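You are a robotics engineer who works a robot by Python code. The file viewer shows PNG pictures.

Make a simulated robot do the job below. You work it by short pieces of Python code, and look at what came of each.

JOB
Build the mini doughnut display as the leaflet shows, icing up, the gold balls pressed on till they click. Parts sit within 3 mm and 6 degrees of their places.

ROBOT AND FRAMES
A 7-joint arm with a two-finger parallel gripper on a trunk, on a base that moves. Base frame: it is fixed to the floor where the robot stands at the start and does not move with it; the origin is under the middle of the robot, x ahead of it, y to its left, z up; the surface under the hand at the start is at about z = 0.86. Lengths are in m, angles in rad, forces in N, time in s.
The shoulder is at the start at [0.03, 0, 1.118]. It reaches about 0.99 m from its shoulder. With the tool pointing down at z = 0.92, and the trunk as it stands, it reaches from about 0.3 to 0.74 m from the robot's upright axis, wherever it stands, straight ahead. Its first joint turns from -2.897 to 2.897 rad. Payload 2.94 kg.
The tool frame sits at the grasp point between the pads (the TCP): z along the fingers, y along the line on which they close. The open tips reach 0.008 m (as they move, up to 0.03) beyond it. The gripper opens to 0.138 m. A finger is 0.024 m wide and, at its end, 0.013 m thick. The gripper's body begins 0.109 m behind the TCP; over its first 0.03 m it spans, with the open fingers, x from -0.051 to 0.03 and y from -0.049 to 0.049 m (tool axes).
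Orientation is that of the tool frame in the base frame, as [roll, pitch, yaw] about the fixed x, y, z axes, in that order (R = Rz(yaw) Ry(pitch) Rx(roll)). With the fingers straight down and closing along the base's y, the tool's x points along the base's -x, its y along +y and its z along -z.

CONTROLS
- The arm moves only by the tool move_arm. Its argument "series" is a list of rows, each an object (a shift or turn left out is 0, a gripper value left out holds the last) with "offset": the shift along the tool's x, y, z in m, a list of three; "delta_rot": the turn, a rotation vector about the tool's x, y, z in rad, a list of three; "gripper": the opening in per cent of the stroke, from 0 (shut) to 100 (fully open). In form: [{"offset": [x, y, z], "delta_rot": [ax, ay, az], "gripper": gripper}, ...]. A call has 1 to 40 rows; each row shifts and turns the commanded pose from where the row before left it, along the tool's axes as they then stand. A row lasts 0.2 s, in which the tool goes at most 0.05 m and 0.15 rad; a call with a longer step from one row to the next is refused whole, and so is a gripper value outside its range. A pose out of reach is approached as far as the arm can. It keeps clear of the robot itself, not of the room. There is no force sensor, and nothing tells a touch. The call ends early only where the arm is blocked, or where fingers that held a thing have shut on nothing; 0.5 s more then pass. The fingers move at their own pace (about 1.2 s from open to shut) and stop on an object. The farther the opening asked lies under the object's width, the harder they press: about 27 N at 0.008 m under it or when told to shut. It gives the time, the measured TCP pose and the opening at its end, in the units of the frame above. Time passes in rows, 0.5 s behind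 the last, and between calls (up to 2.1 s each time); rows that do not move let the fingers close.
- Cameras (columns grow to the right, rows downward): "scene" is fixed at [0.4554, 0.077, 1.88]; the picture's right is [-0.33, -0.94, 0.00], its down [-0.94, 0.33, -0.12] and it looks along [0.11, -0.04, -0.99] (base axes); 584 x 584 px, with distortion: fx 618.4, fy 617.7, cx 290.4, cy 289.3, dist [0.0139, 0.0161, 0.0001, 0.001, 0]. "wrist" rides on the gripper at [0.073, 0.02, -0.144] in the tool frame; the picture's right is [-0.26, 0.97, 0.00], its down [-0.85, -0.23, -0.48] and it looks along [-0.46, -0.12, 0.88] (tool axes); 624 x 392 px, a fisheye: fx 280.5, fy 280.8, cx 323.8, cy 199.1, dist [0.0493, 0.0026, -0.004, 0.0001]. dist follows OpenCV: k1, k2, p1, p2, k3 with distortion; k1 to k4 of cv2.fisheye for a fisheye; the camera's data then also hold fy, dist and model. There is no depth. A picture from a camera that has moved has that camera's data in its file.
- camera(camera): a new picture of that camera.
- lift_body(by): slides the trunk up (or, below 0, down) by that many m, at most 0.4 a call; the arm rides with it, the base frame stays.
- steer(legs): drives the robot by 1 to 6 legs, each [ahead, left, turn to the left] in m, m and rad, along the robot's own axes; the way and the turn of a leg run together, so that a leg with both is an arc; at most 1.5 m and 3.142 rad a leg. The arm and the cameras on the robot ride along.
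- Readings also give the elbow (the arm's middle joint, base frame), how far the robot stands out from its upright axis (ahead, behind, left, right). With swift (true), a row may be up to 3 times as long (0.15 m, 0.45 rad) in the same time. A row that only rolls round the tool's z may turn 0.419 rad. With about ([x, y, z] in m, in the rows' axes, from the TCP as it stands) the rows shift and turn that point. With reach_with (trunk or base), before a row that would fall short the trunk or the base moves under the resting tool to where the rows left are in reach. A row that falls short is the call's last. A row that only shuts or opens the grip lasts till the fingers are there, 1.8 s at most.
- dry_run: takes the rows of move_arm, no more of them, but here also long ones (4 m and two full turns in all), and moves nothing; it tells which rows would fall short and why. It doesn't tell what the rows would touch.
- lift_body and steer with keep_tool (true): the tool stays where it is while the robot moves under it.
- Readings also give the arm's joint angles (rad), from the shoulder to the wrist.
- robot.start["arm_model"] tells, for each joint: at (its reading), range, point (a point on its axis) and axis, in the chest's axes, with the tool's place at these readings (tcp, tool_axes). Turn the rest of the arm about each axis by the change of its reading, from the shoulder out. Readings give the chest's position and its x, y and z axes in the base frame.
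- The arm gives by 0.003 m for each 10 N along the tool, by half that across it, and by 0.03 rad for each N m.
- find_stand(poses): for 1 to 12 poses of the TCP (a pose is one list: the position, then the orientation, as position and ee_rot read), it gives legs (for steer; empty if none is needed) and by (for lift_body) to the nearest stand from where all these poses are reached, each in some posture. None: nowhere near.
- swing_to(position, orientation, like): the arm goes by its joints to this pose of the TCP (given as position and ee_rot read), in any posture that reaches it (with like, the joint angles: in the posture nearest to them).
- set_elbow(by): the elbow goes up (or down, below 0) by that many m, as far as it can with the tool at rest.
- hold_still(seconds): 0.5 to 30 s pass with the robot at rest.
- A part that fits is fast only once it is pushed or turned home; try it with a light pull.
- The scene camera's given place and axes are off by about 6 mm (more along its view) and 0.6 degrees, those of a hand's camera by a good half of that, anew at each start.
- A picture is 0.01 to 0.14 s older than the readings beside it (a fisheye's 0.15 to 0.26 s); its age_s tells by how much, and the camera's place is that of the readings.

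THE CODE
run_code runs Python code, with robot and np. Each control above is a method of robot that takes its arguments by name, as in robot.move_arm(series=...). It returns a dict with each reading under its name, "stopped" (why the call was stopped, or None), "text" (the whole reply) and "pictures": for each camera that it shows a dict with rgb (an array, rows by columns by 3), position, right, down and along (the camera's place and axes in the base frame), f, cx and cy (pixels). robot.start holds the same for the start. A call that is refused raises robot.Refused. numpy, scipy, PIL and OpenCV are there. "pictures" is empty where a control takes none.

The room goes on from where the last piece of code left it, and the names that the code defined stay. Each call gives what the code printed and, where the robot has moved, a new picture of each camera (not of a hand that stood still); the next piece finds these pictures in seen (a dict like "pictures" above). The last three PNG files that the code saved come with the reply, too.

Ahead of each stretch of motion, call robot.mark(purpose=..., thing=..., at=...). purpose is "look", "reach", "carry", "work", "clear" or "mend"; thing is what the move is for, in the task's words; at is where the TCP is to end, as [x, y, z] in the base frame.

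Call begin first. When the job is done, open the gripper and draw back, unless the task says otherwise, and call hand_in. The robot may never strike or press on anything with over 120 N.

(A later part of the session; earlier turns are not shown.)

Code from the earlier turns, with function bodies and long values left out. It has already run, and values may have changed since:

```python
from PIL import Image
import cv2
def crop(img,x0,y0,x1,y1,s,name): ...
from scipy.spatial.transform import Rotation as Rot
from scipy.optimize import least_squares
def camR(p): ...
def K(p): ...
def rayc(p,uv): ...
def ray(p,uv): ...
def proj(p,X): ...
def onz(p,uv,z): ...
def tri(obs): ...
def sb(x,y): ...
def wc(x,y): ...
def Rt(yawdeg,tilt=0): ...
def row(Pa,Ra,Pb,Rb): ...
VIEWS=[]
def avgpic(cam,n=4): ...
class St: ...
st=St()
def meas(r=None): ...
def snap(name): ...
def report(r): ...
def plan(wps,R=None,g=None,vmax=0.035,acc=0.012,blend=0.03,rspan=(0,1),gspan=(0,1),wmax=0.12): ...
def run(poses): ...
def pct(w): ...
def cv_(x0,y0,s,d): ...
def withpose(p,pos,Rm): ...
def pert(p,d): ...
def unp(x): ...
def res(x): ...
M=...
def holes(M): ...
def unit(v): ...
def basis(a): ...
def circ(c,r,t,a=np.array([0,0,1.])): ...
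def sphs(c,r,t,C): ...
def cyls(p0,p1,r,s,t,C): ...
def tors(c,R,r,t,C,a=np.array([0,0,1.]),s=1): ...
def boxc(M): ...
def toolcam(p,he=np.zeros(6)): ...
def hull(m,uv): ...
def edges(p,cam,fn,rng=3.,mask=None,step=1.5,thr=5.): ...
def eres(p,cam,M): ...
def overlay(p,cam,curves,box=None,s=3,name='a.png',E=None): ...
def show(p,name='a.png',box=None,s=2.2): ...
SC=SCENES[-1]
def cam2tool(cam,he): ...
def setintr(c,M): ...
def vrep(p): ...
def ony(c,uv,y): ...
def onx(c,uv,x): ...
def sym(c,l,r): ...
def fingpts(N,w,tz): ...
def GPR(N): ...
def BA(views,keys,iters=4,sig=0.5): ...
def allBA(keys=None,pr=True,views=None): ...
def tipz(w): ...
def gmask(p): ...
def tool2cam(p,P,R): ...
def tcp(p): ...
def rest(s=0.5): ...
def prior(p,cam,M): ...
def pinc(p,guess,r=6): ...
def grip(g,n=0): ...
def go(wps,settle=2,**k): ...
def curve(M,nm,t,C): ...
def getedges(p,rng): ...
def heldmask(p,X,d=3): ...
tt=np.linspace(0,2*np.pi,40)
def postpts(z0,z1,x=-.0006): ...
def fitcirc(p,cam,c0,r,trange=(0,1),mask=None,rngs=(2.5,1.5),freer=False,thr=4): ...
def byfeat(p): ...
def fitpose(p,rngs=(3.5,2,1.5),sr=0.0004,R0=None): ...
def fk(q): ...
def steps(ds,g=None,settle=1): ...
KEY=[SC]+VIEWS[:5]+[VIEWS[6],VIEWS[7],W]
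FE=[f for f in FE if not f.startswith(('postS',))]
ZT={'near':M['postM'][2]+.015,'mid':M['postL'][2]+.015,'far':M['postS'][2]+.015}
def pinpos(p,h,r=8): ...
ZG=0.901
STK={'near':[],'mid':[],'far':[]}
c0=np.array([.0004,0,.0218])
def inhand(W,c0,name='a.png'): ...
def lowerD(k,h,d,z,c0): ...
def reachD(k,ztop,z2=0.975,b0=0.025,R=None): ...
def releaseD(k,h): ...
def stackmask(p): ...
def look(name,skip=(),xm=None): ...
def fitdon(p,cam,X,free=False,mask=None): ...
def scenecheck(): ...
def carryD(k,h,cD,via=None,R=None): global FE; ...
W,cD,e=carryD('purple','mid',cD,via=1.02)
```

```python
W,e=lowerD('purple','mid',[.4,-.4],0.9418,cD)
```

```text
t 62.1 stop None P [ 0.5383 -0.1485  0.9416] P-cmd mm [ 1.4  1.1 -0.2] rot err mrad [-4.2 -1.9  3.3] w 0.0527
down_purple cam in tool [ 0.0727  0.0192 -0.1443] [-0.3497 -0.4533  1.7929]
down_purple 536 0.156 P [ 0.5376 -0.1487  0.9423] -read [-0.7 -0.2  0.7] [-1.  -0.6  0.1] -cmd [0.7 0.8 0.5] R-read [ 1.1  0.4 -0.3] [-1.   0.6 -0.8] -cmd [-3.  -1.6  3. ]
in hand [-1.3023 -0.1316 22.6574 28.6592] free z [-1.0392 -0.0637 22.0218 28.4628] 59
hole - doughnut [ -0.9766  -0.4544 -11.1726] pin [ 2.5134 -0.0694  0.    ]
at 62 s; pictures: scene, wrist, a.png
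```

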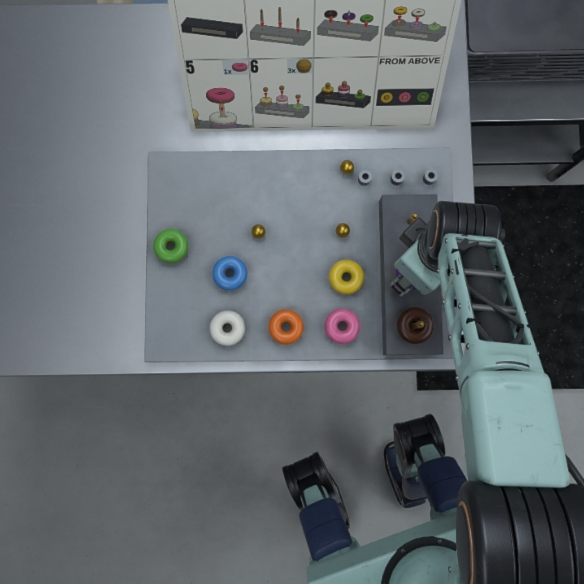

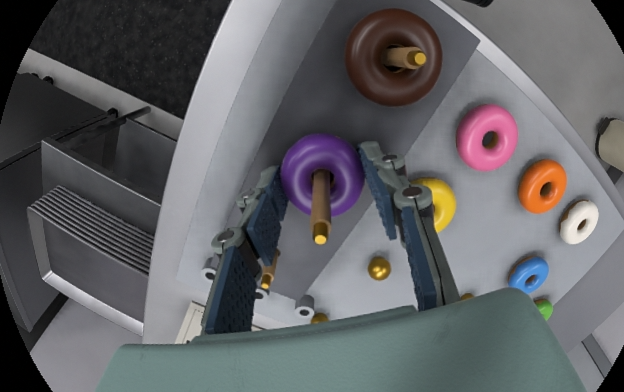

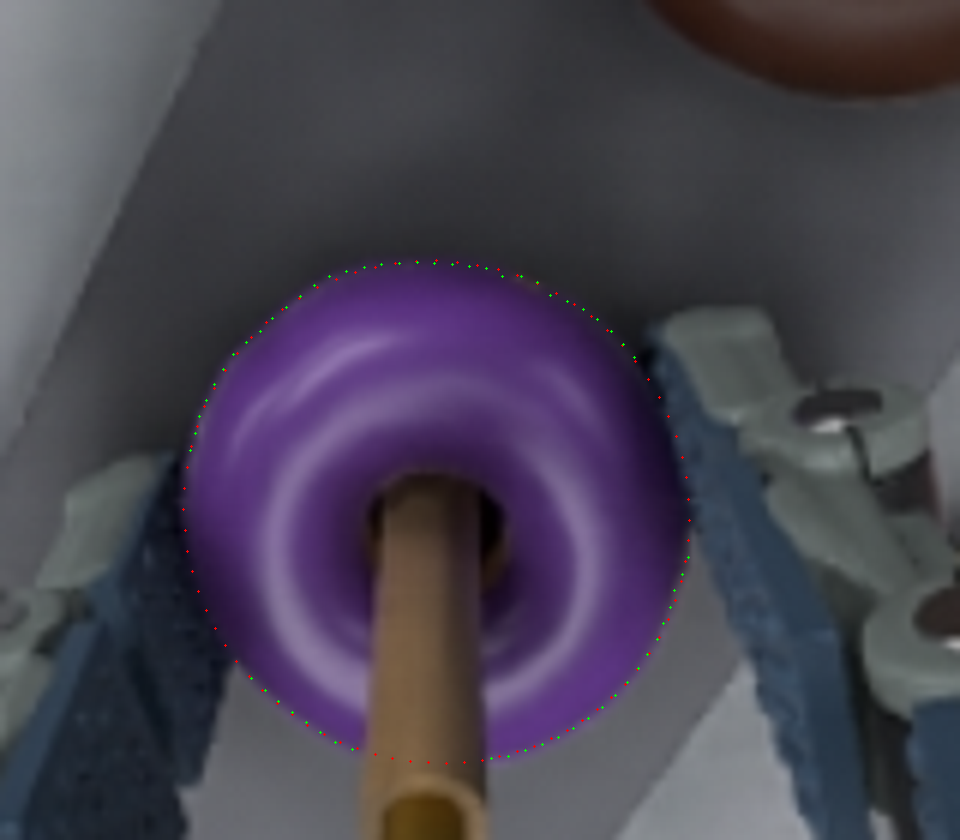

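```python
def pinuv(p,h,r=7):
    X=np.r_[holes(M)[h][:2],ZT[h]];uv=pinc(p,proj(p['cam'],X)[0],r);return pinc(p,uv,r)
V={p['name']:p for p in VIEWS}
for h,ns in(('near',['overMid','inMid2','down_brown','down_purple','over_purple']),('mid',['overFar','inFar2','down_purple','over_brown'])):
    X,r=tri([(V[n]['cam'],pinuv(V[n],h,5 if n=='over_brown' else 7)) for n in ns]);print(h,X,(X-holes(M)[h])*1e3,r);ZT[h]=X[2]
robot.mark(purpose='clear',thing='purple doughnut',at=[float(st.P[0]),float(st.P[1]),1.04])
Pn=st.P+[-.0006,-.0003,-.0005];run([(Pn,st.R,None),(Pn,st.R,pct(0.072))]);STK['mid'].append('purple')
W,cD=reachD('green',1.03,0.975)
scenecheck();show(W,'a.png')
```

```text
near [ 0.457  -0.1212  0.9664] [-0.5982  0.0769 57.8723] [array([ 0. , -0.2]), array([ 0.3, -0.1]), array([0.1, 0.1]), array([-0.4,  0.1]), array([-0.1,  0.1])]
mid [ 0.5381 -0.1493  0.988 ] [ 0.2536 -0.455  79.4711] [array([0. , 0.2]), array([ 0.2, -0.1]), array([-0.1,  0.2]), array([-0.1, -0.2])]
t 62.8 stop None P [ 0.5366 -0.1484  0.9413] P-cmd mm [0.3 1.5 0. ] rot err mrad [-4.2 -1.9  3.3] w 0.0717
t 66.7 stop None P [0.7164 0.2078 0.9008] P-cmd mm [-0.4  1.  -0.2] rot err mrad [-2.3 -1.1  3.3] w 0.0717
at_green cam in tool [ 0.0724  0.0179 -0.1437] [-0.347  -0.4541  1.7916]
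at_green 235 0.207 P [0.7168 0.2077 0.9022] -read [ 0.4 -0.1  1.4] [-0.6  0.9  1.4] -cmd [0.1 0.9 1.2] R-read [-0.5 -0.  -0.8] [ 0.  -0.1 -2. ] -cmd [-2.9 -1.1  2.5]
green in tool [ 0.4524 -0.7512 22.6855]
scene: near brown (array([-0.1,  0.2]), np.float64(57.3), 87)
scene: mid purple (array([ 1.3 , -0.13]), np.float64(53.7), 76)
at 67 s; pictures: scene, wrist, c.png, a.png
```

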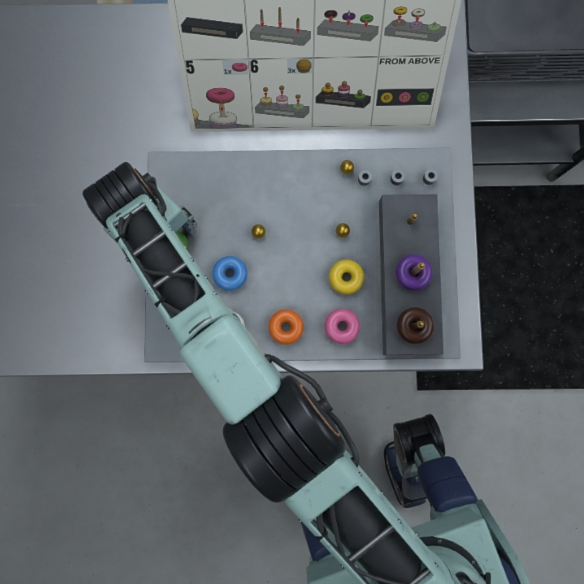

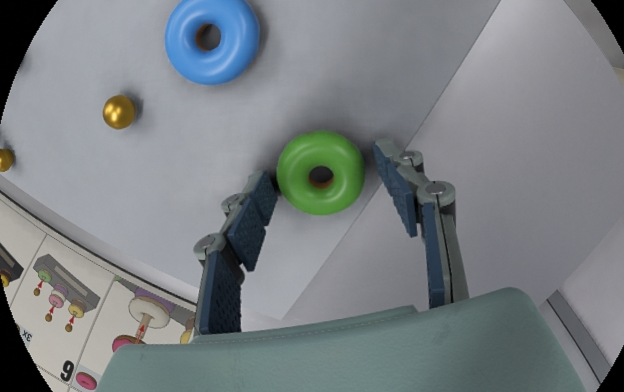

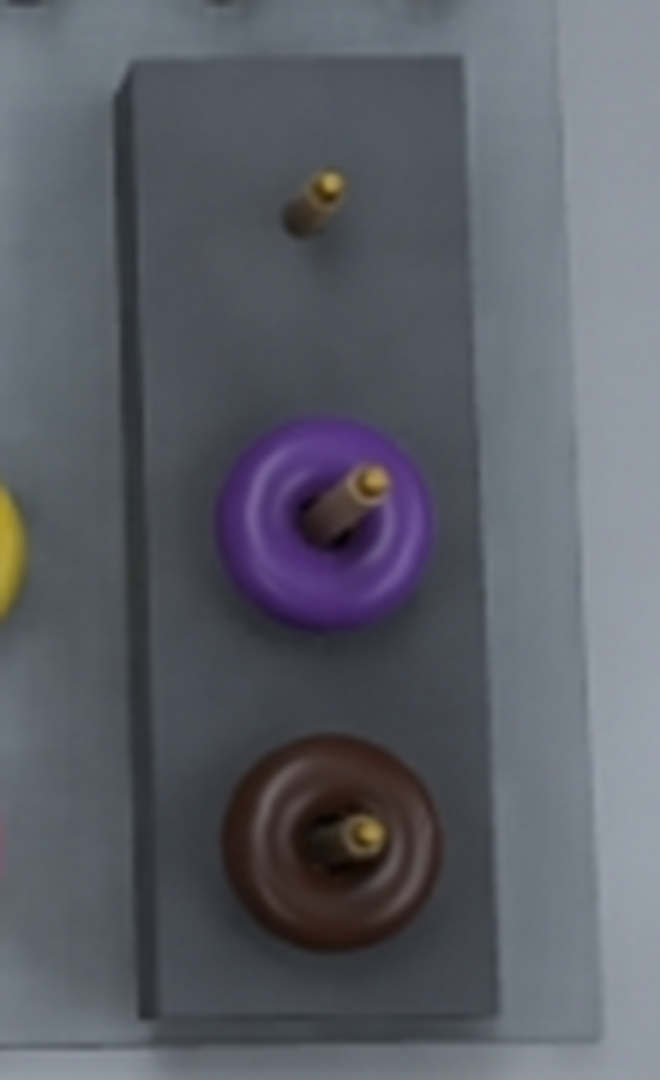

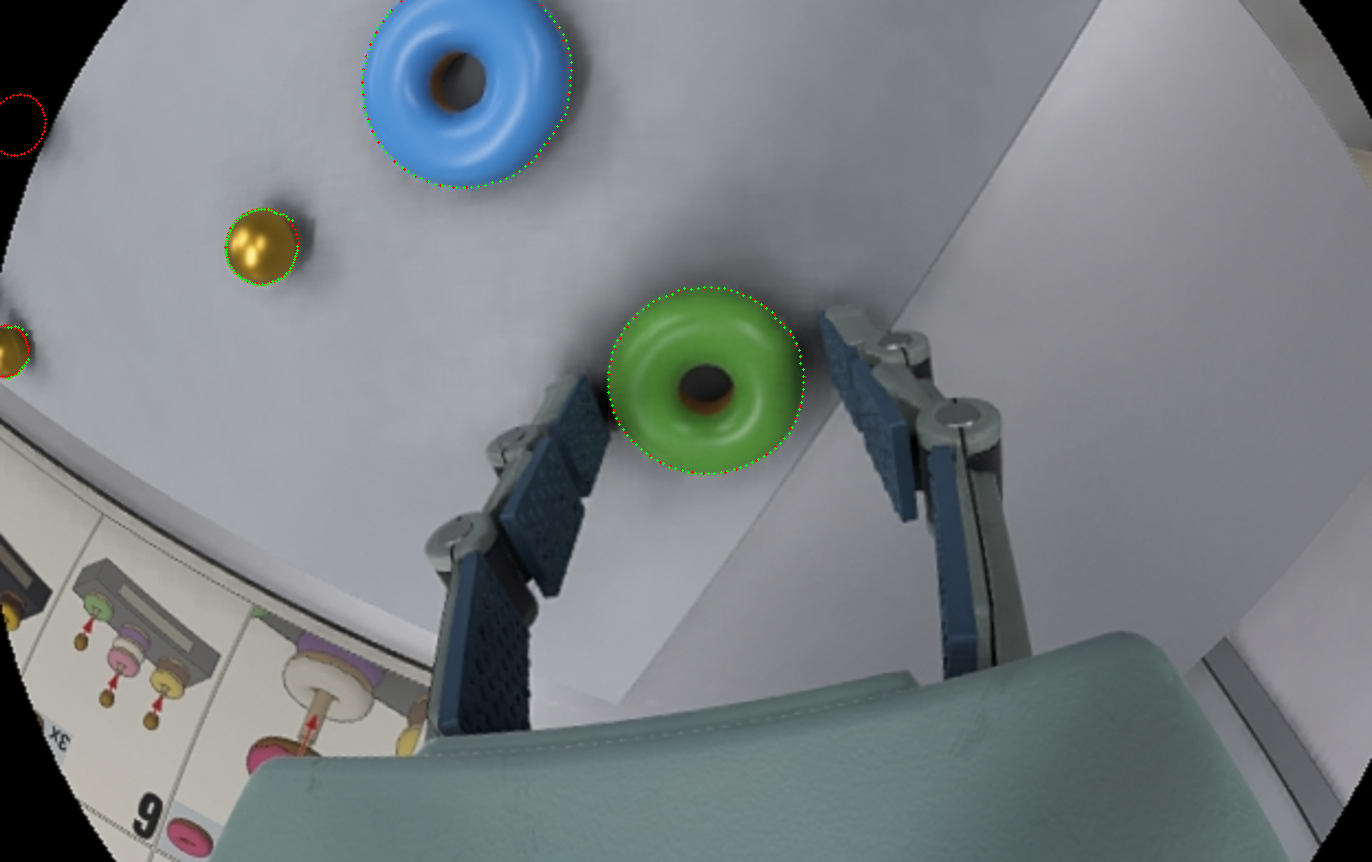

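```python
DH=0.0215
def putD(k,h,cD,via=None,R=None):
    zg=cD[2]
    W,c,e=carryD(k,h,cD,via=via,R=R);Image.open('a.png').save('b.png')
    assert np.linalg.norm(e)<3 and 0.051<st.last['gripper_width']
    return lowerD(k,h,0.6*e,M['don'][0]+0.040+DH*len(STK[h])+zg+.0003,c)
W,e=putD('green','far',cD,via=0.985)
```

```text
t 68.0 stop None P [0.7164 0.2078 0.9012] P-cmd mm [-0.4  1.   0.2] rot err mrad [-4.2 -1.9  3.3] w 0.0531
t 71.7 stop None P [ 0.6188 -0.1747  0.9834] P-cmd mm [ 0.2  1.1 -0.6] rot err mrad [-2.3 -1.1  3.3] w 0.0525
over_green cam in tool [ 0.0725  0.0179 -0.1439] [-0.3474 -0.4533  1.7923]
over_green 582 0.164 P [ 0.6192 -0.1755  0.9843] -read [ 0.4 -0.8  0.9] [-0.4  0.1  0.7] -cmd [0.6 0.3 0.3] R-read [1.1 0.4 0.1] [ 0.8 -0.2 -0.8] -cmd [-1.3 -0.7  3.3]
in hand [-0.2793 -0.2838 23.6836 29.119 ] free z [ 0.7143  0.0382 21.3768 28.3363] 63
hole - doughnut [-1.3882 -0.6423] pin [-0.907  -0.4946  0.    ]
t 73.4 stop None P [ 0.618  -0.1756  0.9419] P-cmd mm [ 0.2  0.6 -0.6] rot err mrad [-2.3 -1.1  3.3] w 0.0525
down_green cam in tool [ 0.0719  0.0191 -0.1417] [-0.3465 -0.4531  1.7925]
down_green 588 0.197 P [ 0.6183 -0.1755  0.9423] -read [0.3 0.1 0.4] [-0.6 -0.3  2.5] -cmd [ 0.5  0.7 -0.2] R-read [-0.2  0.9  0.7] [ 0.1 -0.2  0.1] -cmd [-2.6 -0.2  4. ]
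in hand [-0.2005 -0.373  23.6812 29.1051] free z [ 1.1606  0.0889 20.2191 28.0201] 65
hole - doughnut [ -0.4627  -0.4617 -10.1336] pin [ 0.8972 -0.5527  0.    ]
at 73 s; pictures: scene, wrist, b.png, a.png
```

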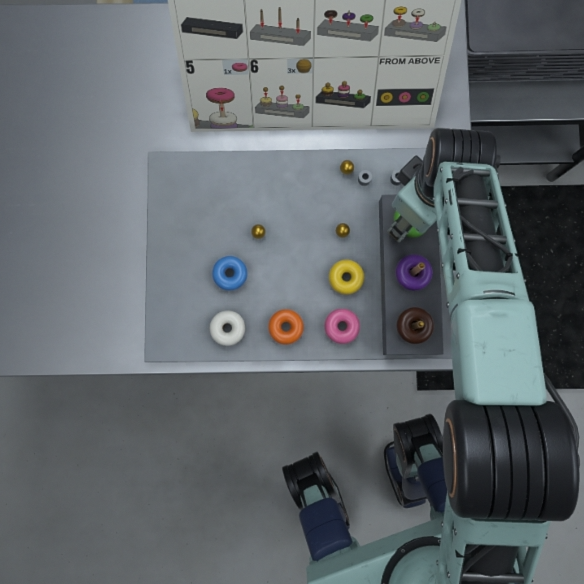

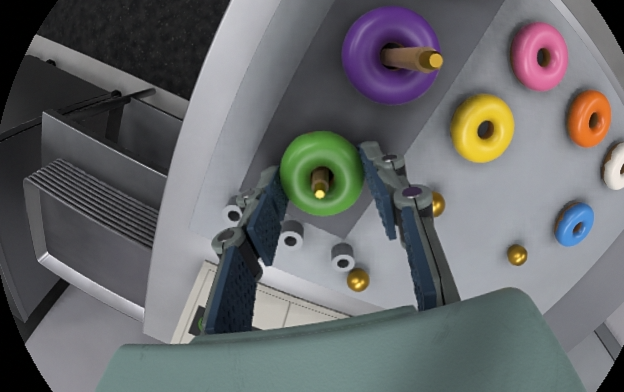

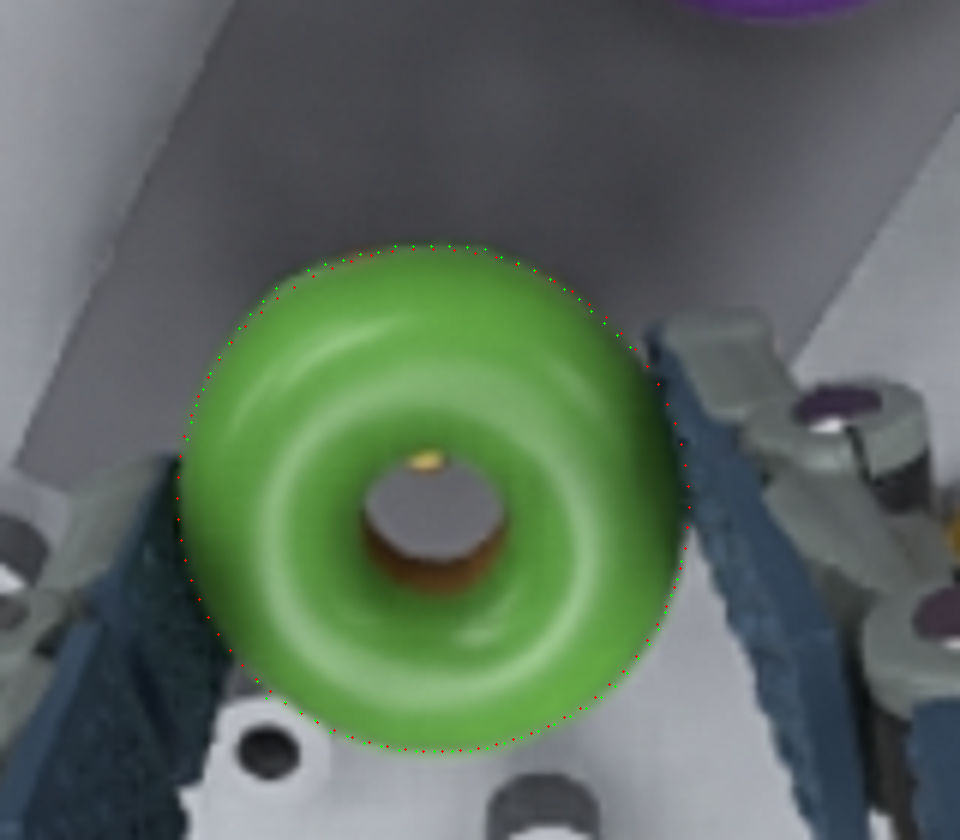

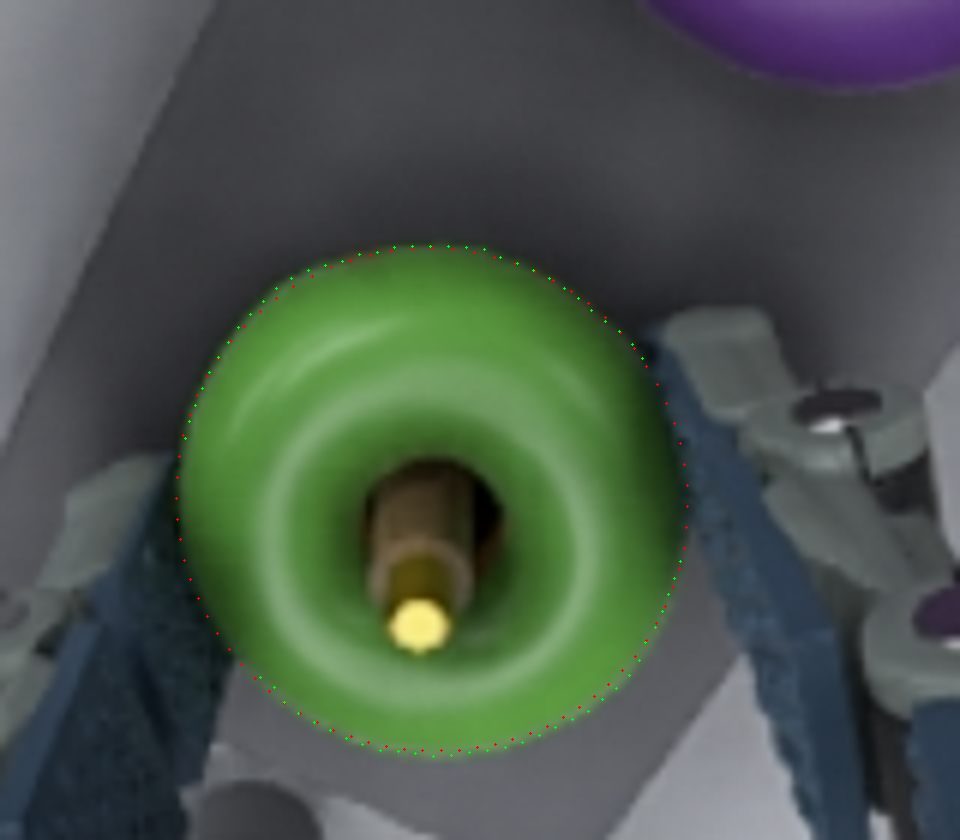

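```python
print('purple by wrist',fitdon(W,W['cam'],holes(M)['mid']+[0,0,.011],mask=gmask(W)))
robot.mark(purpose='clear',thing='green doughnut',at=[float(st.P[0]),float(st.P[1]),1.0])
grip(pct(0.070));STK['far'].append('green')
W,cD=reachD('yellow',1.015,1.0)
show(W,'a.png')
```

```text
purple by wrist (array([-0.2 , -0.42]), np.float64(57.8), 89)
t 74.0 stop None P [ 0.6179 -0.1756  0.942 ] P-cmd mm [ 0.1  0.6 -0.5] rot err mrad [-2.3 -1.1  3.3] w 0.0696
t 76.7 stop None P [ 0.5711 -0.0499  0.9017] P-cmd mm [0.7 1.1 0.7] rot err mrad [-2.3 -1.1  3.3] w 0.0696
at_yellow cam in tool [ 0.0724  0.0182 -0.1428] [-0.3478 -0.4538  1.7948]
at_yellow 560 0.29 P [ 0.5714 -0.0503  0.9014] -read [ 0.3 -0.4 -0.3] [-0.7  0.2  0.6] -cmd [0.9 0.7 0.4] R-read [-1.1  0.5 -0.7] [-2.   0.2  0.9] -cmd [-3.4 -0.6  2.5]
yellow in tool [ 1.1041 -0.163  21.8788]
at 77 s; pictures: scene, wrist, a.png
```

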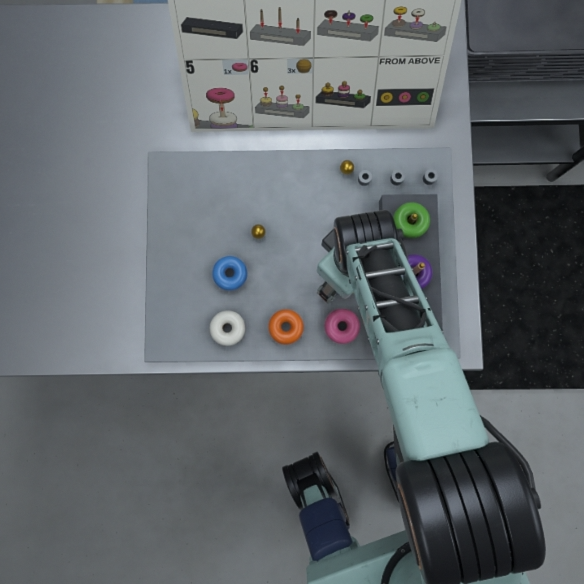

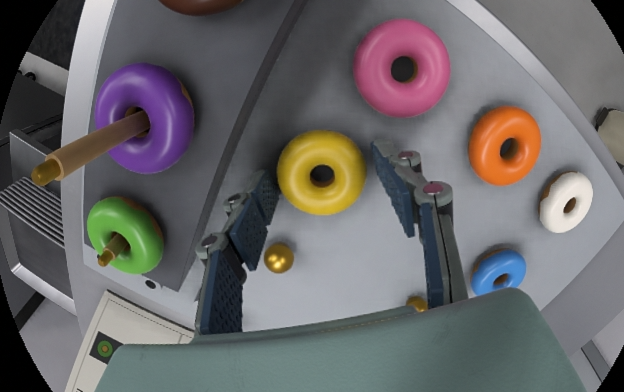

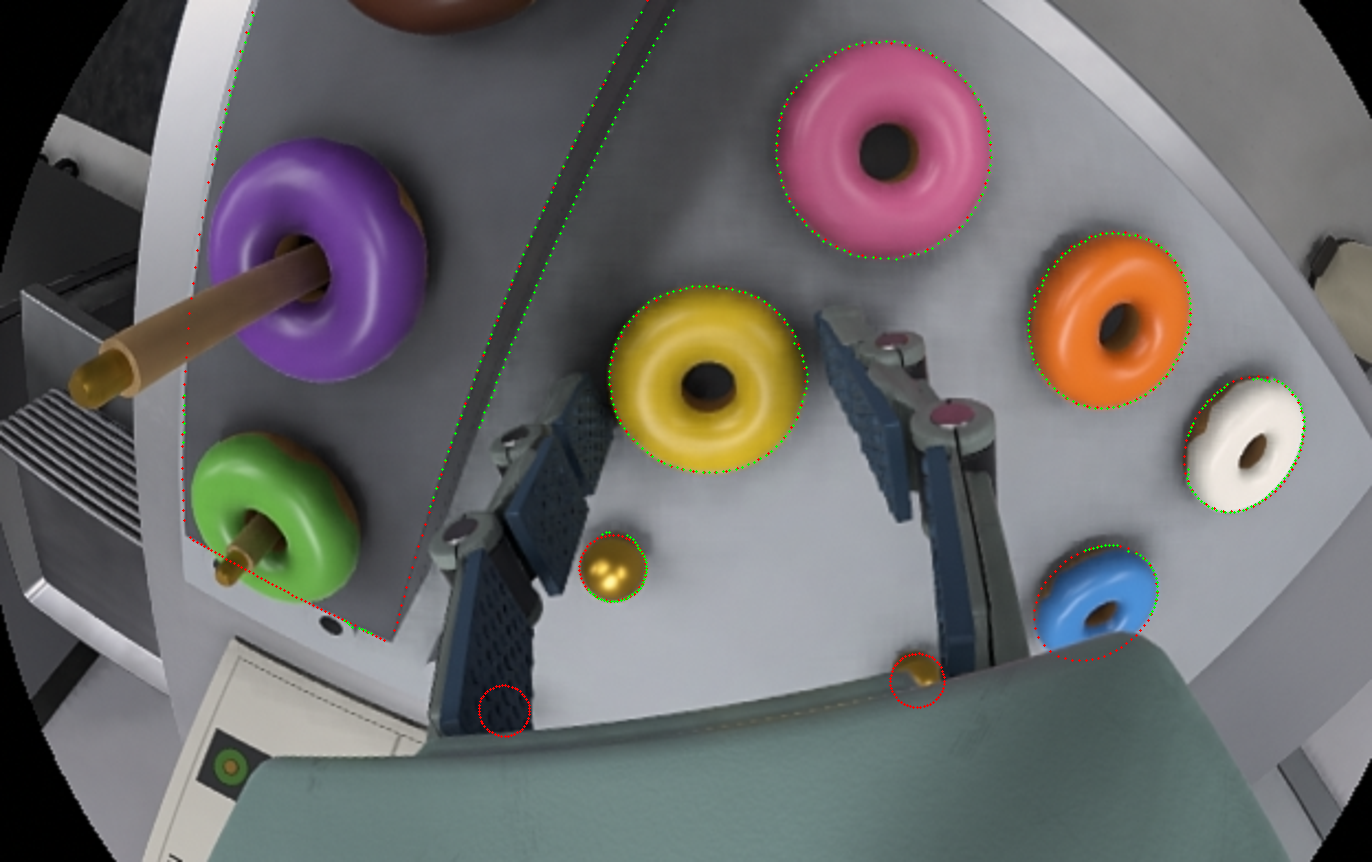

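```python
KEY.append(W)
W,e=putD('yellow','near',cD,via=1.035)
```

```text
t 77.6 stop None P [ 0.5711 -0.0499  0.9019] P-cmd mm [0.7 1.1 0.9] rot err mrad [-2.3 -1.1  3.3] w 0.052
t 80.5 stop None P [ 0.458  -0.12    1.0043] P-cmd mm [-0.6  0.6  0.1] rot err mrad [-2.3 -1.1  3.3] w 0.053
over_yellow cam in tool [ 0.0727  0.0192 -0.1442] [-0.3478 -0.4533  1.7918]
over_yellow 314 0.124 P [ 0.4583 -0.1208  1.0047] -read [ 0.3 -0.8  0.4] [ 0.1 -1.1  0.1] -cmd [-0.3 -0.3  0.5] R-read [0.8 0.  0. ] [ 0.3 -0.3 -1.3] -cmd [-1.6 -1.1  3.3]
in hand [ 0.3529  0.1137 22.8786 28.3321] free z [ 0.6698  0.2534 21.8956 28.011 ] 30
hole - doughnut [-0.3883 -0.4094] pin [-0.2533  0.0543  0.    ]
t 82.2 stop None P [ 0.4581 -0.1201  0.9631] P-cmd mm [-0.2  0.7 -0.1] rot err mrad [-2.3 -1.1  3.3] w 0.053
down_yellow cam in tool [ 0.0725  0.0185 -0.1429] [-0.3492 -0.4512  1.7921]
down_yellow 402 0.176 P [ 0.4582 -0.1207  0.962 ] -read [ 0.1 -0.6 -1.1] [-0.4 -0.6 -0.2] -cmd [-0.1  0.1 -1.2] R-read [ 1.  -0.8  0.5] [-1.3 -2.2 -1.2] -cmd [-1.4 -1.9  3.8]
in hand [-0.5261 -0.1027 22.8782 28.1988] free z [ 0.9823  0.7458 17.8687 26.9842] 32
hole - doughnut [ -1.2061  -0.7344 -30.6768] pin [-0.7676  0.0188  0.    ]
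at 82 s; pictures: scene, wrist, b.png, a.png
```

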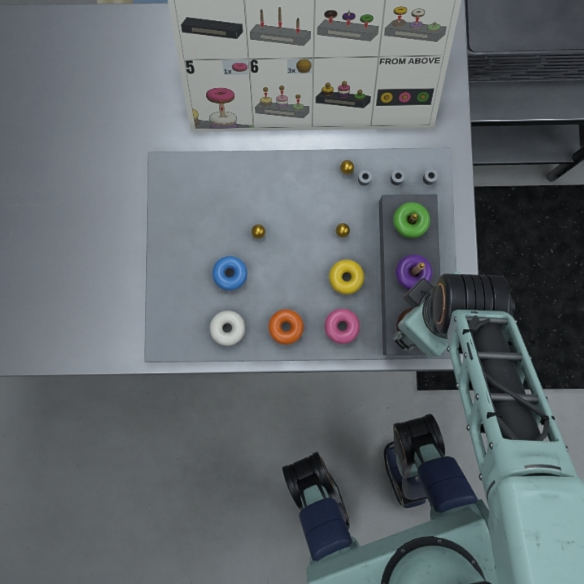

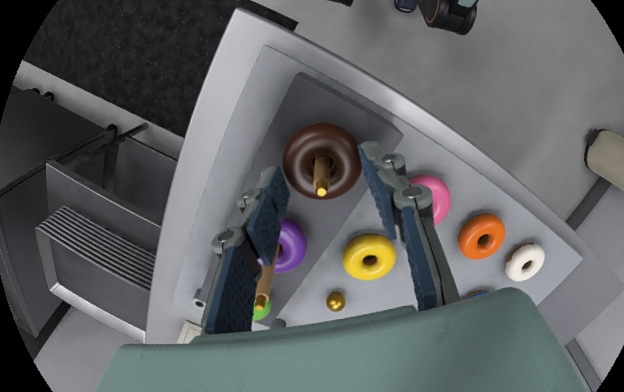

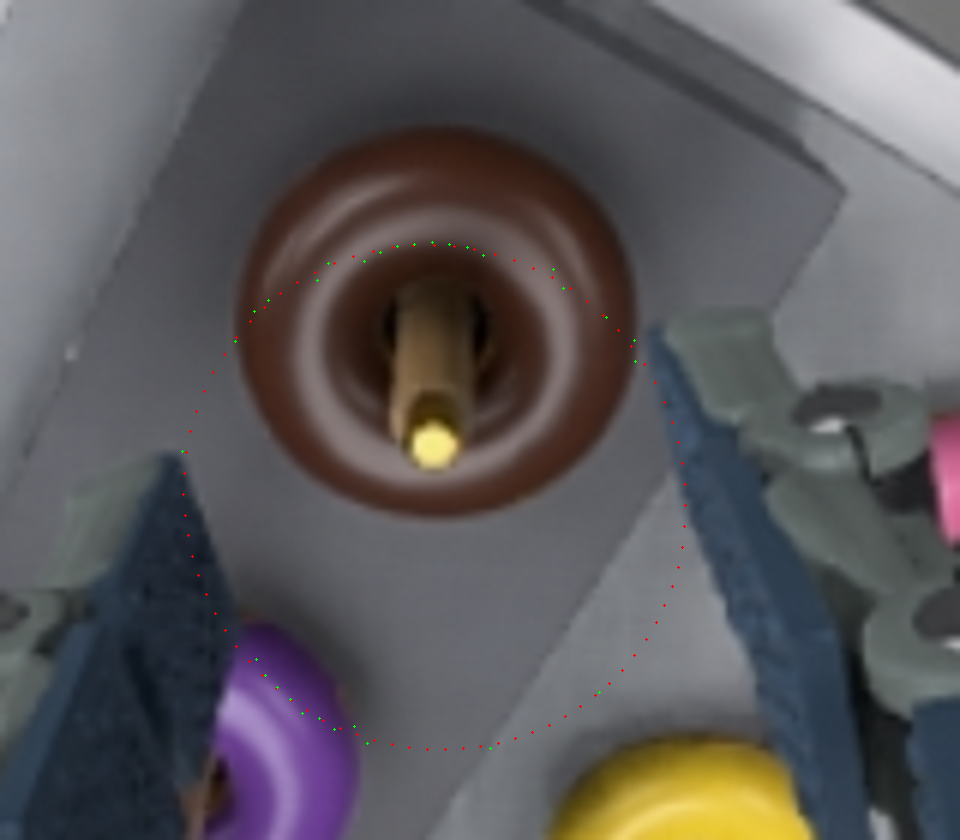

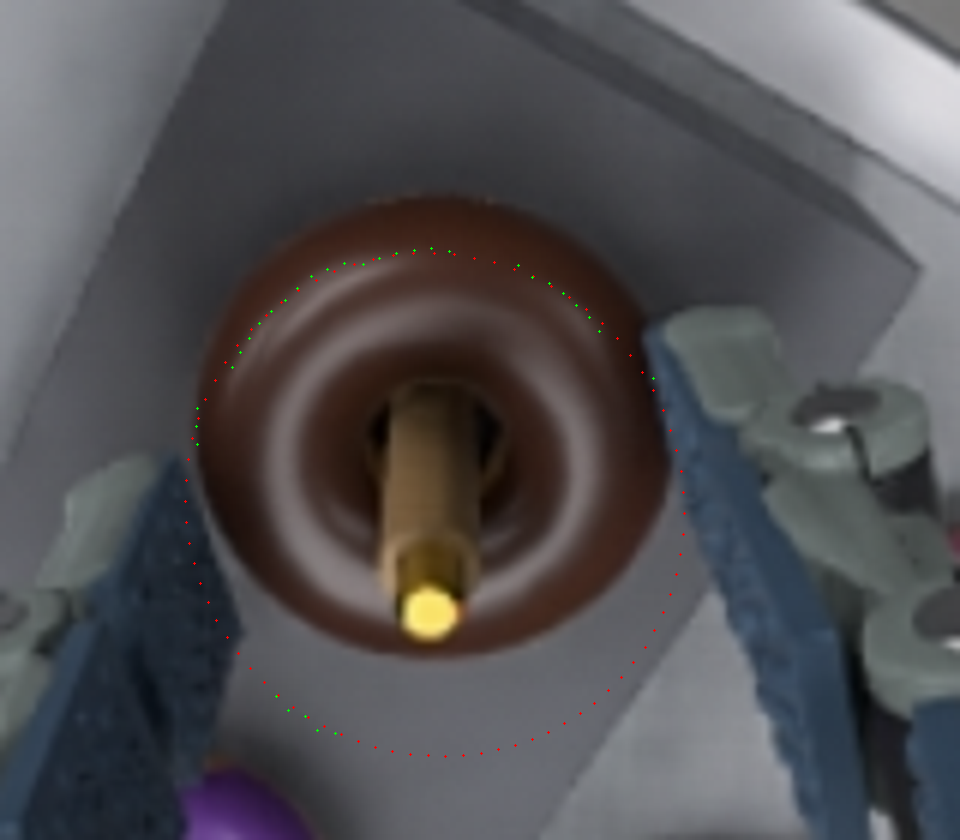

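```python
d_,dia,n=fitdon(W,W['cam'],np.r_[M['yellow'],M['don'][0]],mask=gmask(W));print('wrist',d_,dia,n)
ps_=avgpic('scene');d2,dia,n=fitdon(ps_,SC['cam'],np.r_[M['yellow'],M['don'][0]]);print('scene',d2,dia,n)
assert np.linalg.norm(d2)<2
tg=np.r_[M['yellow']+d2*1e-3+[-.0003,0],0.9005]
robot.mark(purpose='mend',thing='yellow doughnut',at=list(map(float,tg)))
go([np.r_[st.P[:2],1.04],np.r_[tg[:2],1.04],tg],g=pct(0.070),gspan=(.1,.5),blend=[.025,.04],acc=0.009,vmax=0.045)
W=look('at_yellow2');P,R=tcp(W);cD=inhand(W,R.inv().apply(np.r_[M['yellow'],M['don'][0]]-P))
```

```text
wrist [-0.39 -0.57] 57.1 59
scene [ 0.28 -0.41] 56.2 88
t 85.1 stop None P [ 0.5696 -0.0524  0.8994] P-cmd mm [-0.8 -1.  -1.1] rot err mrad [-1.5 -2.9  3.3] w 0.0702
at_yellow2 cam in tool [ 0.0713  0.0199 -0.1456] [-0.348  -0.4526  1.7927]
at_yellow2 468 0.284 P [ 0.5707 -0.0513  0.9012] -read [1.1 1.1 1.8] [-0.  -0.4 -0. ] -cmd [0.2 0.2 0.7] R-read [-1.4  1.  -0.2] [-2.4  0.1 -0.9] -cmd [-2.9 -1.9  3.1]
in hand [ 0.3768  0.1022 21.6262 30.241 ] free z [ 0.6488  0.1764 20.9995 30.0848] 90
at 85 s; pictures: scene, wrist, a.png
```

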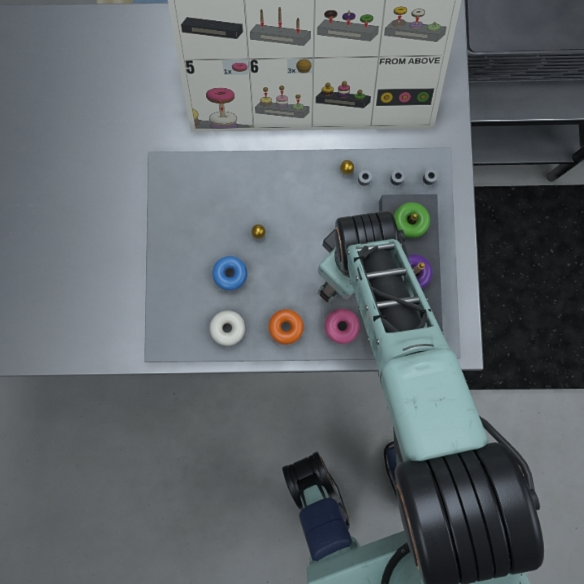

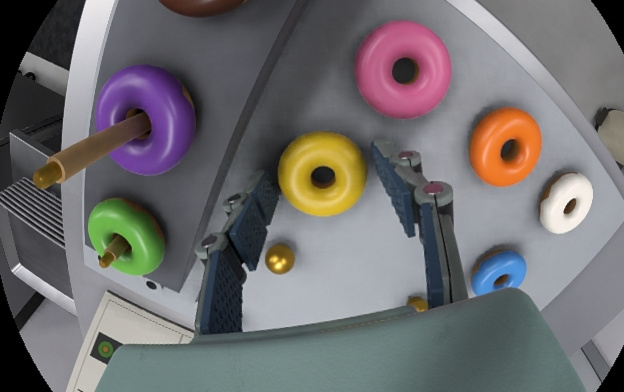

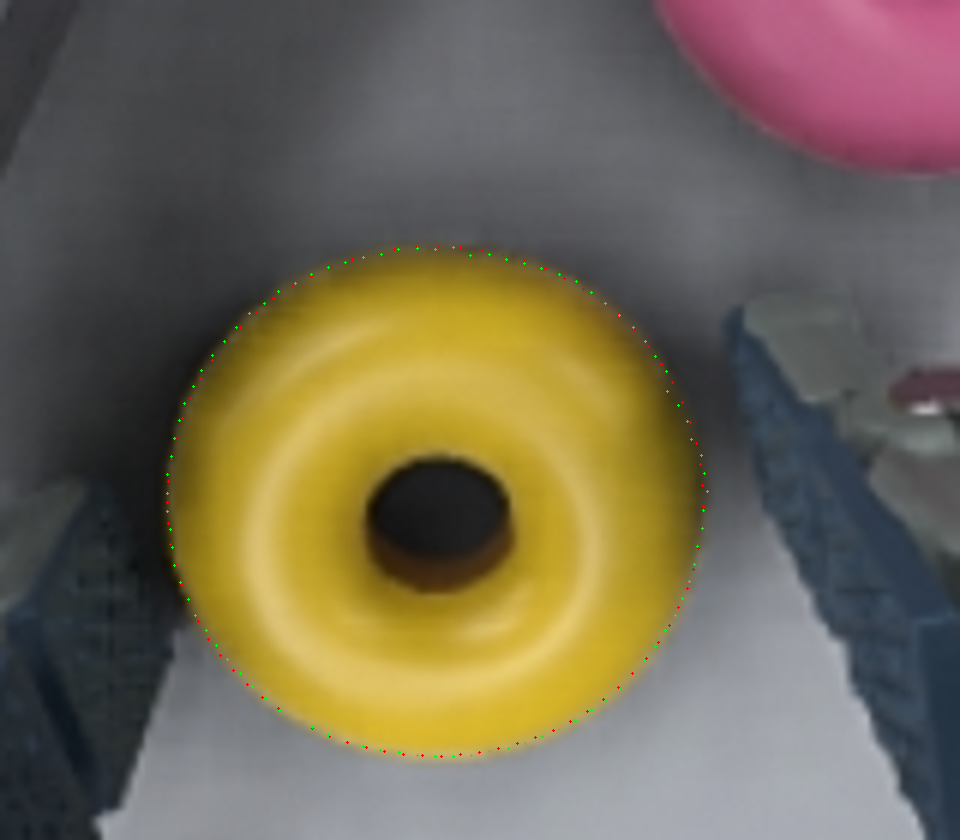

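```python
def heldcol(W,c):
    ct=setintr(toolcam(W,M['he']),M);uv=proj(ct,circ(c-[0,0,.008],.021,tt)).round().astype(int);v=W['rgbf'][uv[:,1],uv[:,0]];return np.median(v/v.sum(1)[:,None],0)
def carryD(k,h,cD,via=None,R=None):
    global FE
    col0=heldcol(VIEWS[-1],cD)
    grip(pct(0.050),1);assert 0.049<st.last['gripper_width']<0.06
    FE=[f for f in FE if f!=k];H=holes(M)[h];c=cD.copy();c[1]=0;R=R or st.R
    tg=np.r_[H[:2],ZT[h]+.011+.005]-R.apply(c)
    robot.mark(purpose='carry',thing=k+' doughnut',at=[float(H[0]),float(H[1]),float(H[2]+.011+DH*len(STK[h])+c[2])])
    zt=tg[2]+.02
    ps=plan([np.r_[st.P[:2],via or zt],np.r_[tg[:2],zt],tg+[0,0,.001]],R=R,rspan=(.2,.8),blend=[0.04,0.018],acc=0.009,vmax=0.04)
    run(ps+[(tg,R,None)]*2)
    W=look('over_'+k,xm=np.r_[circ(c+[0,0,.006],.031,tt),circ(c-[0,0,.006],.031,tt)]);P,R=tcp(W);c[2]+=.0005
    col=heldcol(W,c);print('colour',col0,col);assert np.abs(col-col0).max()<.04,'not held'
    c=inhand(W,c)
    e=(np.r_[H[:2],0]-(P+R.apply(c)))[:2]*1e3;print('hole - doughnut',e)
    return W,c,e
W,e=putD('yellow','near',cD,via=1.035)
```

```text
t 86.1 stop None P [ 0.5696 -0.0524  0.8997] P-cmd mm [-0.8 -1.  -0.8] rot err mrad [-1.5 -2.9  3.3] w 0.0511
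t 89.0 stop None P [ 0.4596 -0.1206  1.0053] P-cmd mm [1.7 0.6 1.3] rot err mrad [1.  1.6 4.3] w 0.0506
over_yellow cam in tool [ 0.0735  0.0197 -0.1433] [-0.3472 -0.4563  1.7944]
over_yellow 330 0.129 P [ 0.4588 -0.1202  1.0039] -read [-0.8  0.4 -1.4] [-0.3  0.4 -1. ] -cmd [ 0.9  1.  -0.1] R-read [ 0.2 -0.7 -1.7] [0.7 0.7 0.3] -cmd [1.2 0.9 2.6]
colour [0.4737 0.4021 0.1246] [0.4754 0.4042 0.1197]
in hand [-0.1408 -0.344  22.1245 28.6182] free z [ 0.7868 -0.0415 19.8821 27.8666] 62
hole - doughnut [-1.5246 -0.9028]
Traceback (most recent call last):
  File "code46", line 19, in <module>
    W,e=putD('yellow','near',cD,via=1.035)
        ~~~~^^^^^^^^^^^^^^^^^^^^^^^^^^^^^^
  File "code42", line 6, in putD
    assert np.linalg.norm(e)<3 and 0.051<st.last['gripper_width']
           ^^^^^^^^^^^^^^^^^^^^^^^^^^^^^^^^^^^^^^^^^^^^^^^^^^^^^^
AssertionError
at 89 s; pictures: scene, wrist, a.png, b.png
```

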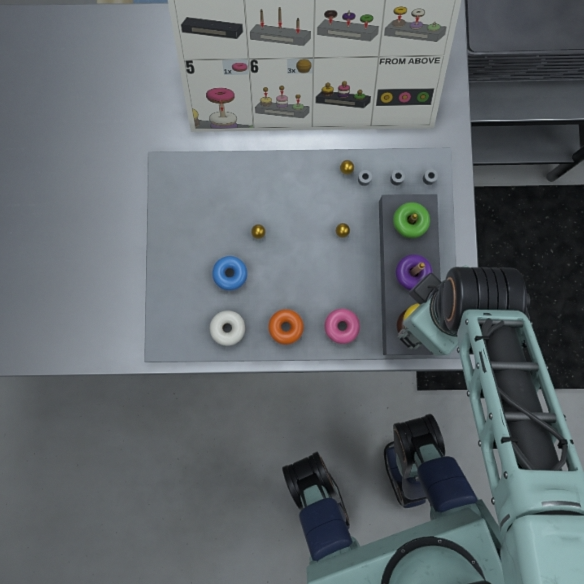

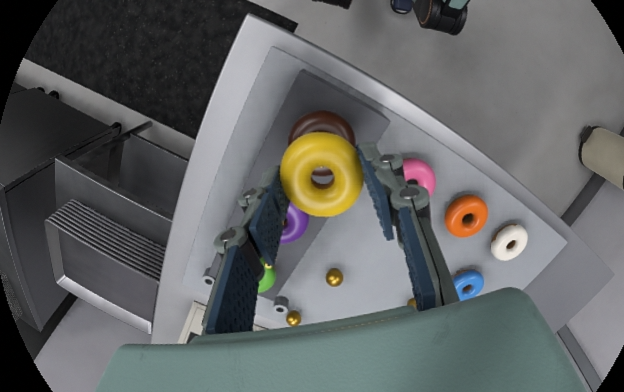

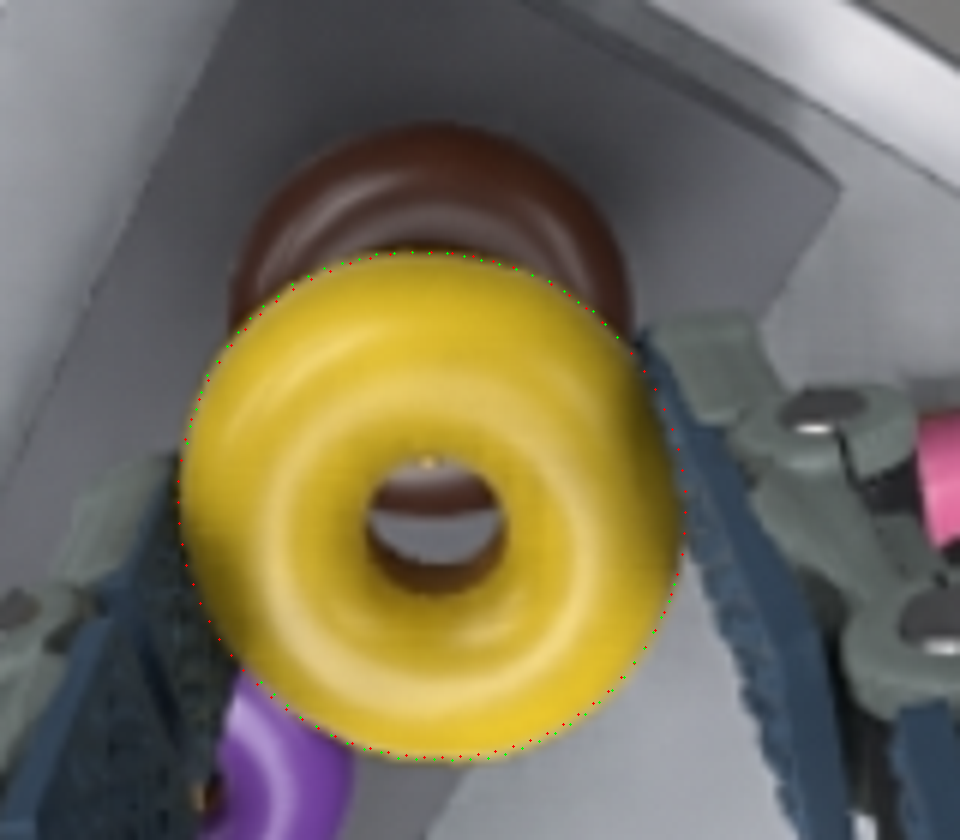

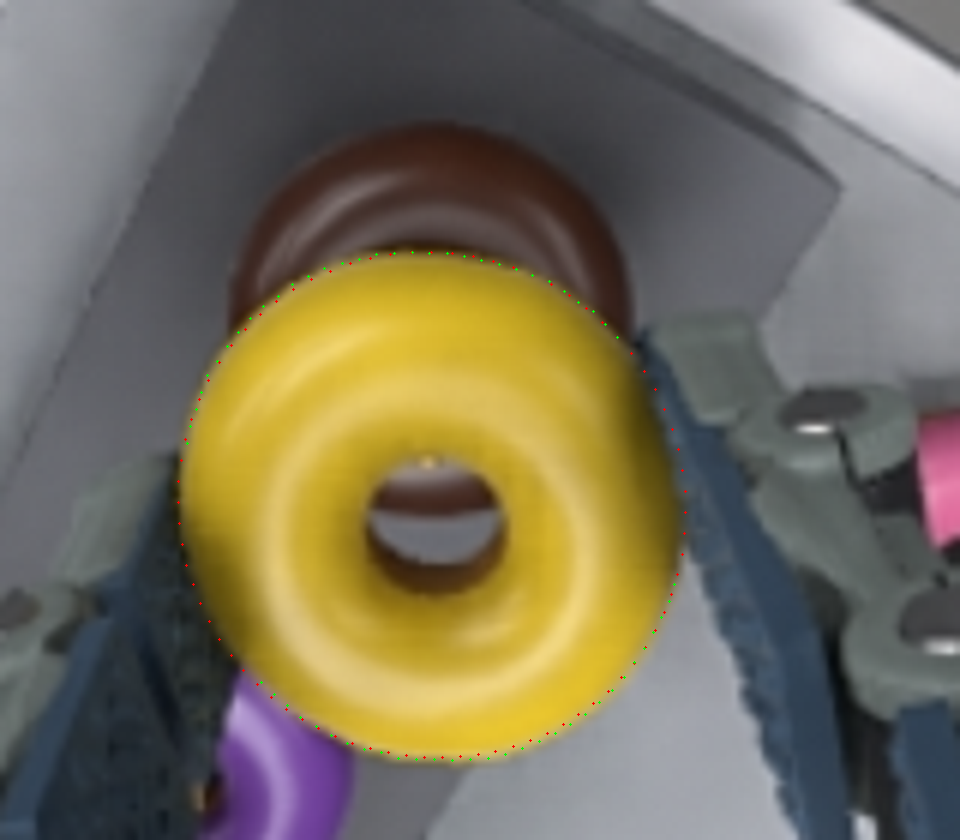

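```python
def putD(k,h,cD,via=None,R=None):
    zg=cD[2]
    W,c,e=carryD(k,h,cD,via=via,R=R);Image.open('a.png').save('b.png')
    assert np.linalg.norm(e)<3
    return lowerD(k,h,0.6*e,M['don'][0]+0.040+DH*len(STK[h])+zg+.0003,c)
W,e=lowerD('yellow','near',[-.9,-.5],M['don'][0]+0.040+DH+.0216+.0003,np.array([0,0,.0216]))
```

```text
t 91.0 stop None P [ 0.4566 -0.1198  0.9636] P-cmd mm [-0.4  1.9  0.7] rot err mrad [1.  1.6 4.3] w 0.0506
down_yellow cam in tool [ 0.0735  0.0186 -0.1444] [-0.3485 -0.4536  1.7935]
down_yellow 392 0.166 P [ 0.4569 -0.1207  0.9629] -read [ 0.3 -0.9 -0.7] [ 0.6 -0.2 -1.4] -cmd [-0.1  1.  -0.1] R-read [ 0.3 -0.9 -1.5] [-0.9 -1.  -1.2] -cmd [1.3 0.6 2.7]
in hand [ 0.0154 -0.2241 21.5983 28.6005] free z [ 0.9402  0.0738 19.3879 27.8837] 62
hole - doughnut [  0.6114  -0.4508 -32.7929] pin [ 0.8358 -0.2775  0.    ]
at 91 s; pictures: scene, wrist, a.png
```

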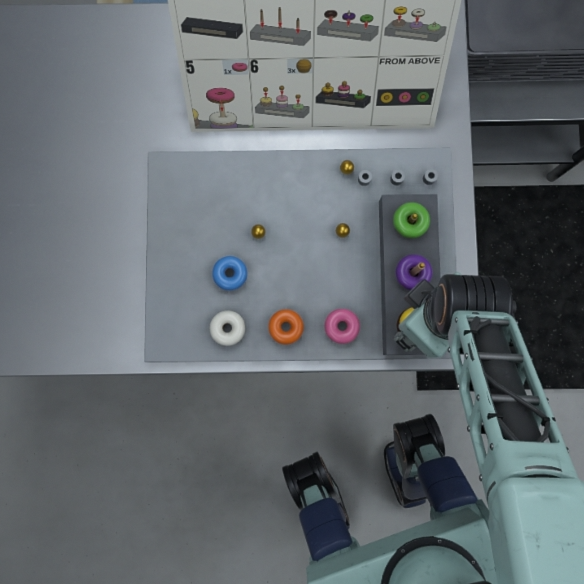

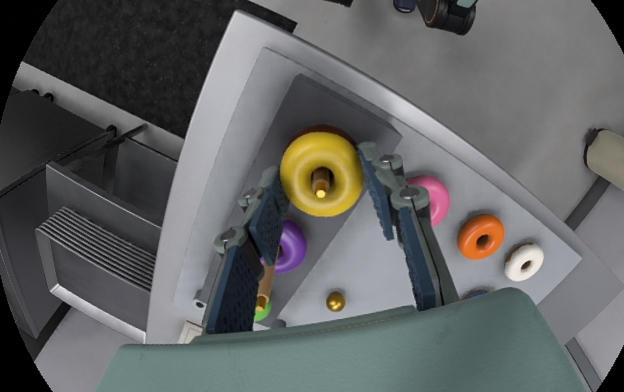

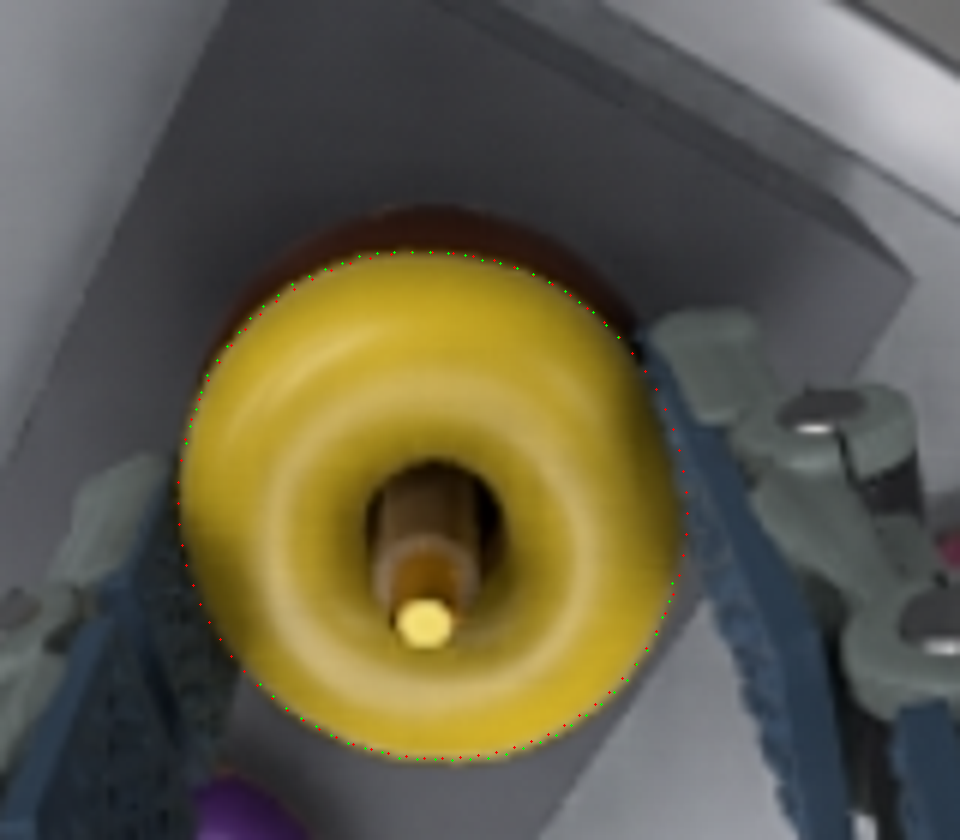

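```python
releaseD('yellow','near')
W,cD=reachD('white',1.03,0.98)
def scenecheck():
    p=avgpic('scene',4)
    for h,H in holes(M).items():
        if STK[h]: print('scene:',h,STK[h][-1],fitdon(p,SC['cam'],H+[0,0,.011+DH*(len(STK[h])-1)]))
    crop(p['rgb'],360,185,470,365,6,'c.png');return p
scenecheck();cD=inhand(W,cD)
```

```text
t 91.8 stop None P [ 0.4566 -0.1199  0.9636] P-cmd mm [-0.4  1.8  0.7] rot err mrad [1.  1.6 4.3] w 0.0724
t 95.3 stop None P [0.5552 0.1616 0.9015] P-cmd mm [-0.6 -0.2  0.5] rot err mrad [1.  1.6 4.3] w 0.0724
at_white cam in tool [ 0.0728  0.02   -0.142 ] [-0.3471 -0.4562  1.7945]
at_white 470 0.283 P [0.5555 0.1621 0.9012] -read [ 0.3  0.5 -0.3] [ 0.3 -0.1  1.4] -cmd [-0.4  0.2  0.2] R-read [-0.7  0.7 -2.4] [-0.1  1.9 -0.5] -cmd [0.3 2.3 1.8]
white in tool [-0.2801 -0.4098 21.6464]
scene: near yellow (array([-1.24,  0.34]), np.float64(57.8), 90)
scene: mid purple (array([ 1.3 , -0.27]), np.float64(53.5), 79)
scene: far green (array([-0.4,  0.3]), np.float64(56.9), 78)
in hand [ 0.1562 -0.6211 21.6445 30.6009] free z [ 0.9001 -0.4054 19.936  30.1799] 85
at 95 s; pictures: scene, wrist, c.png, a.png
```

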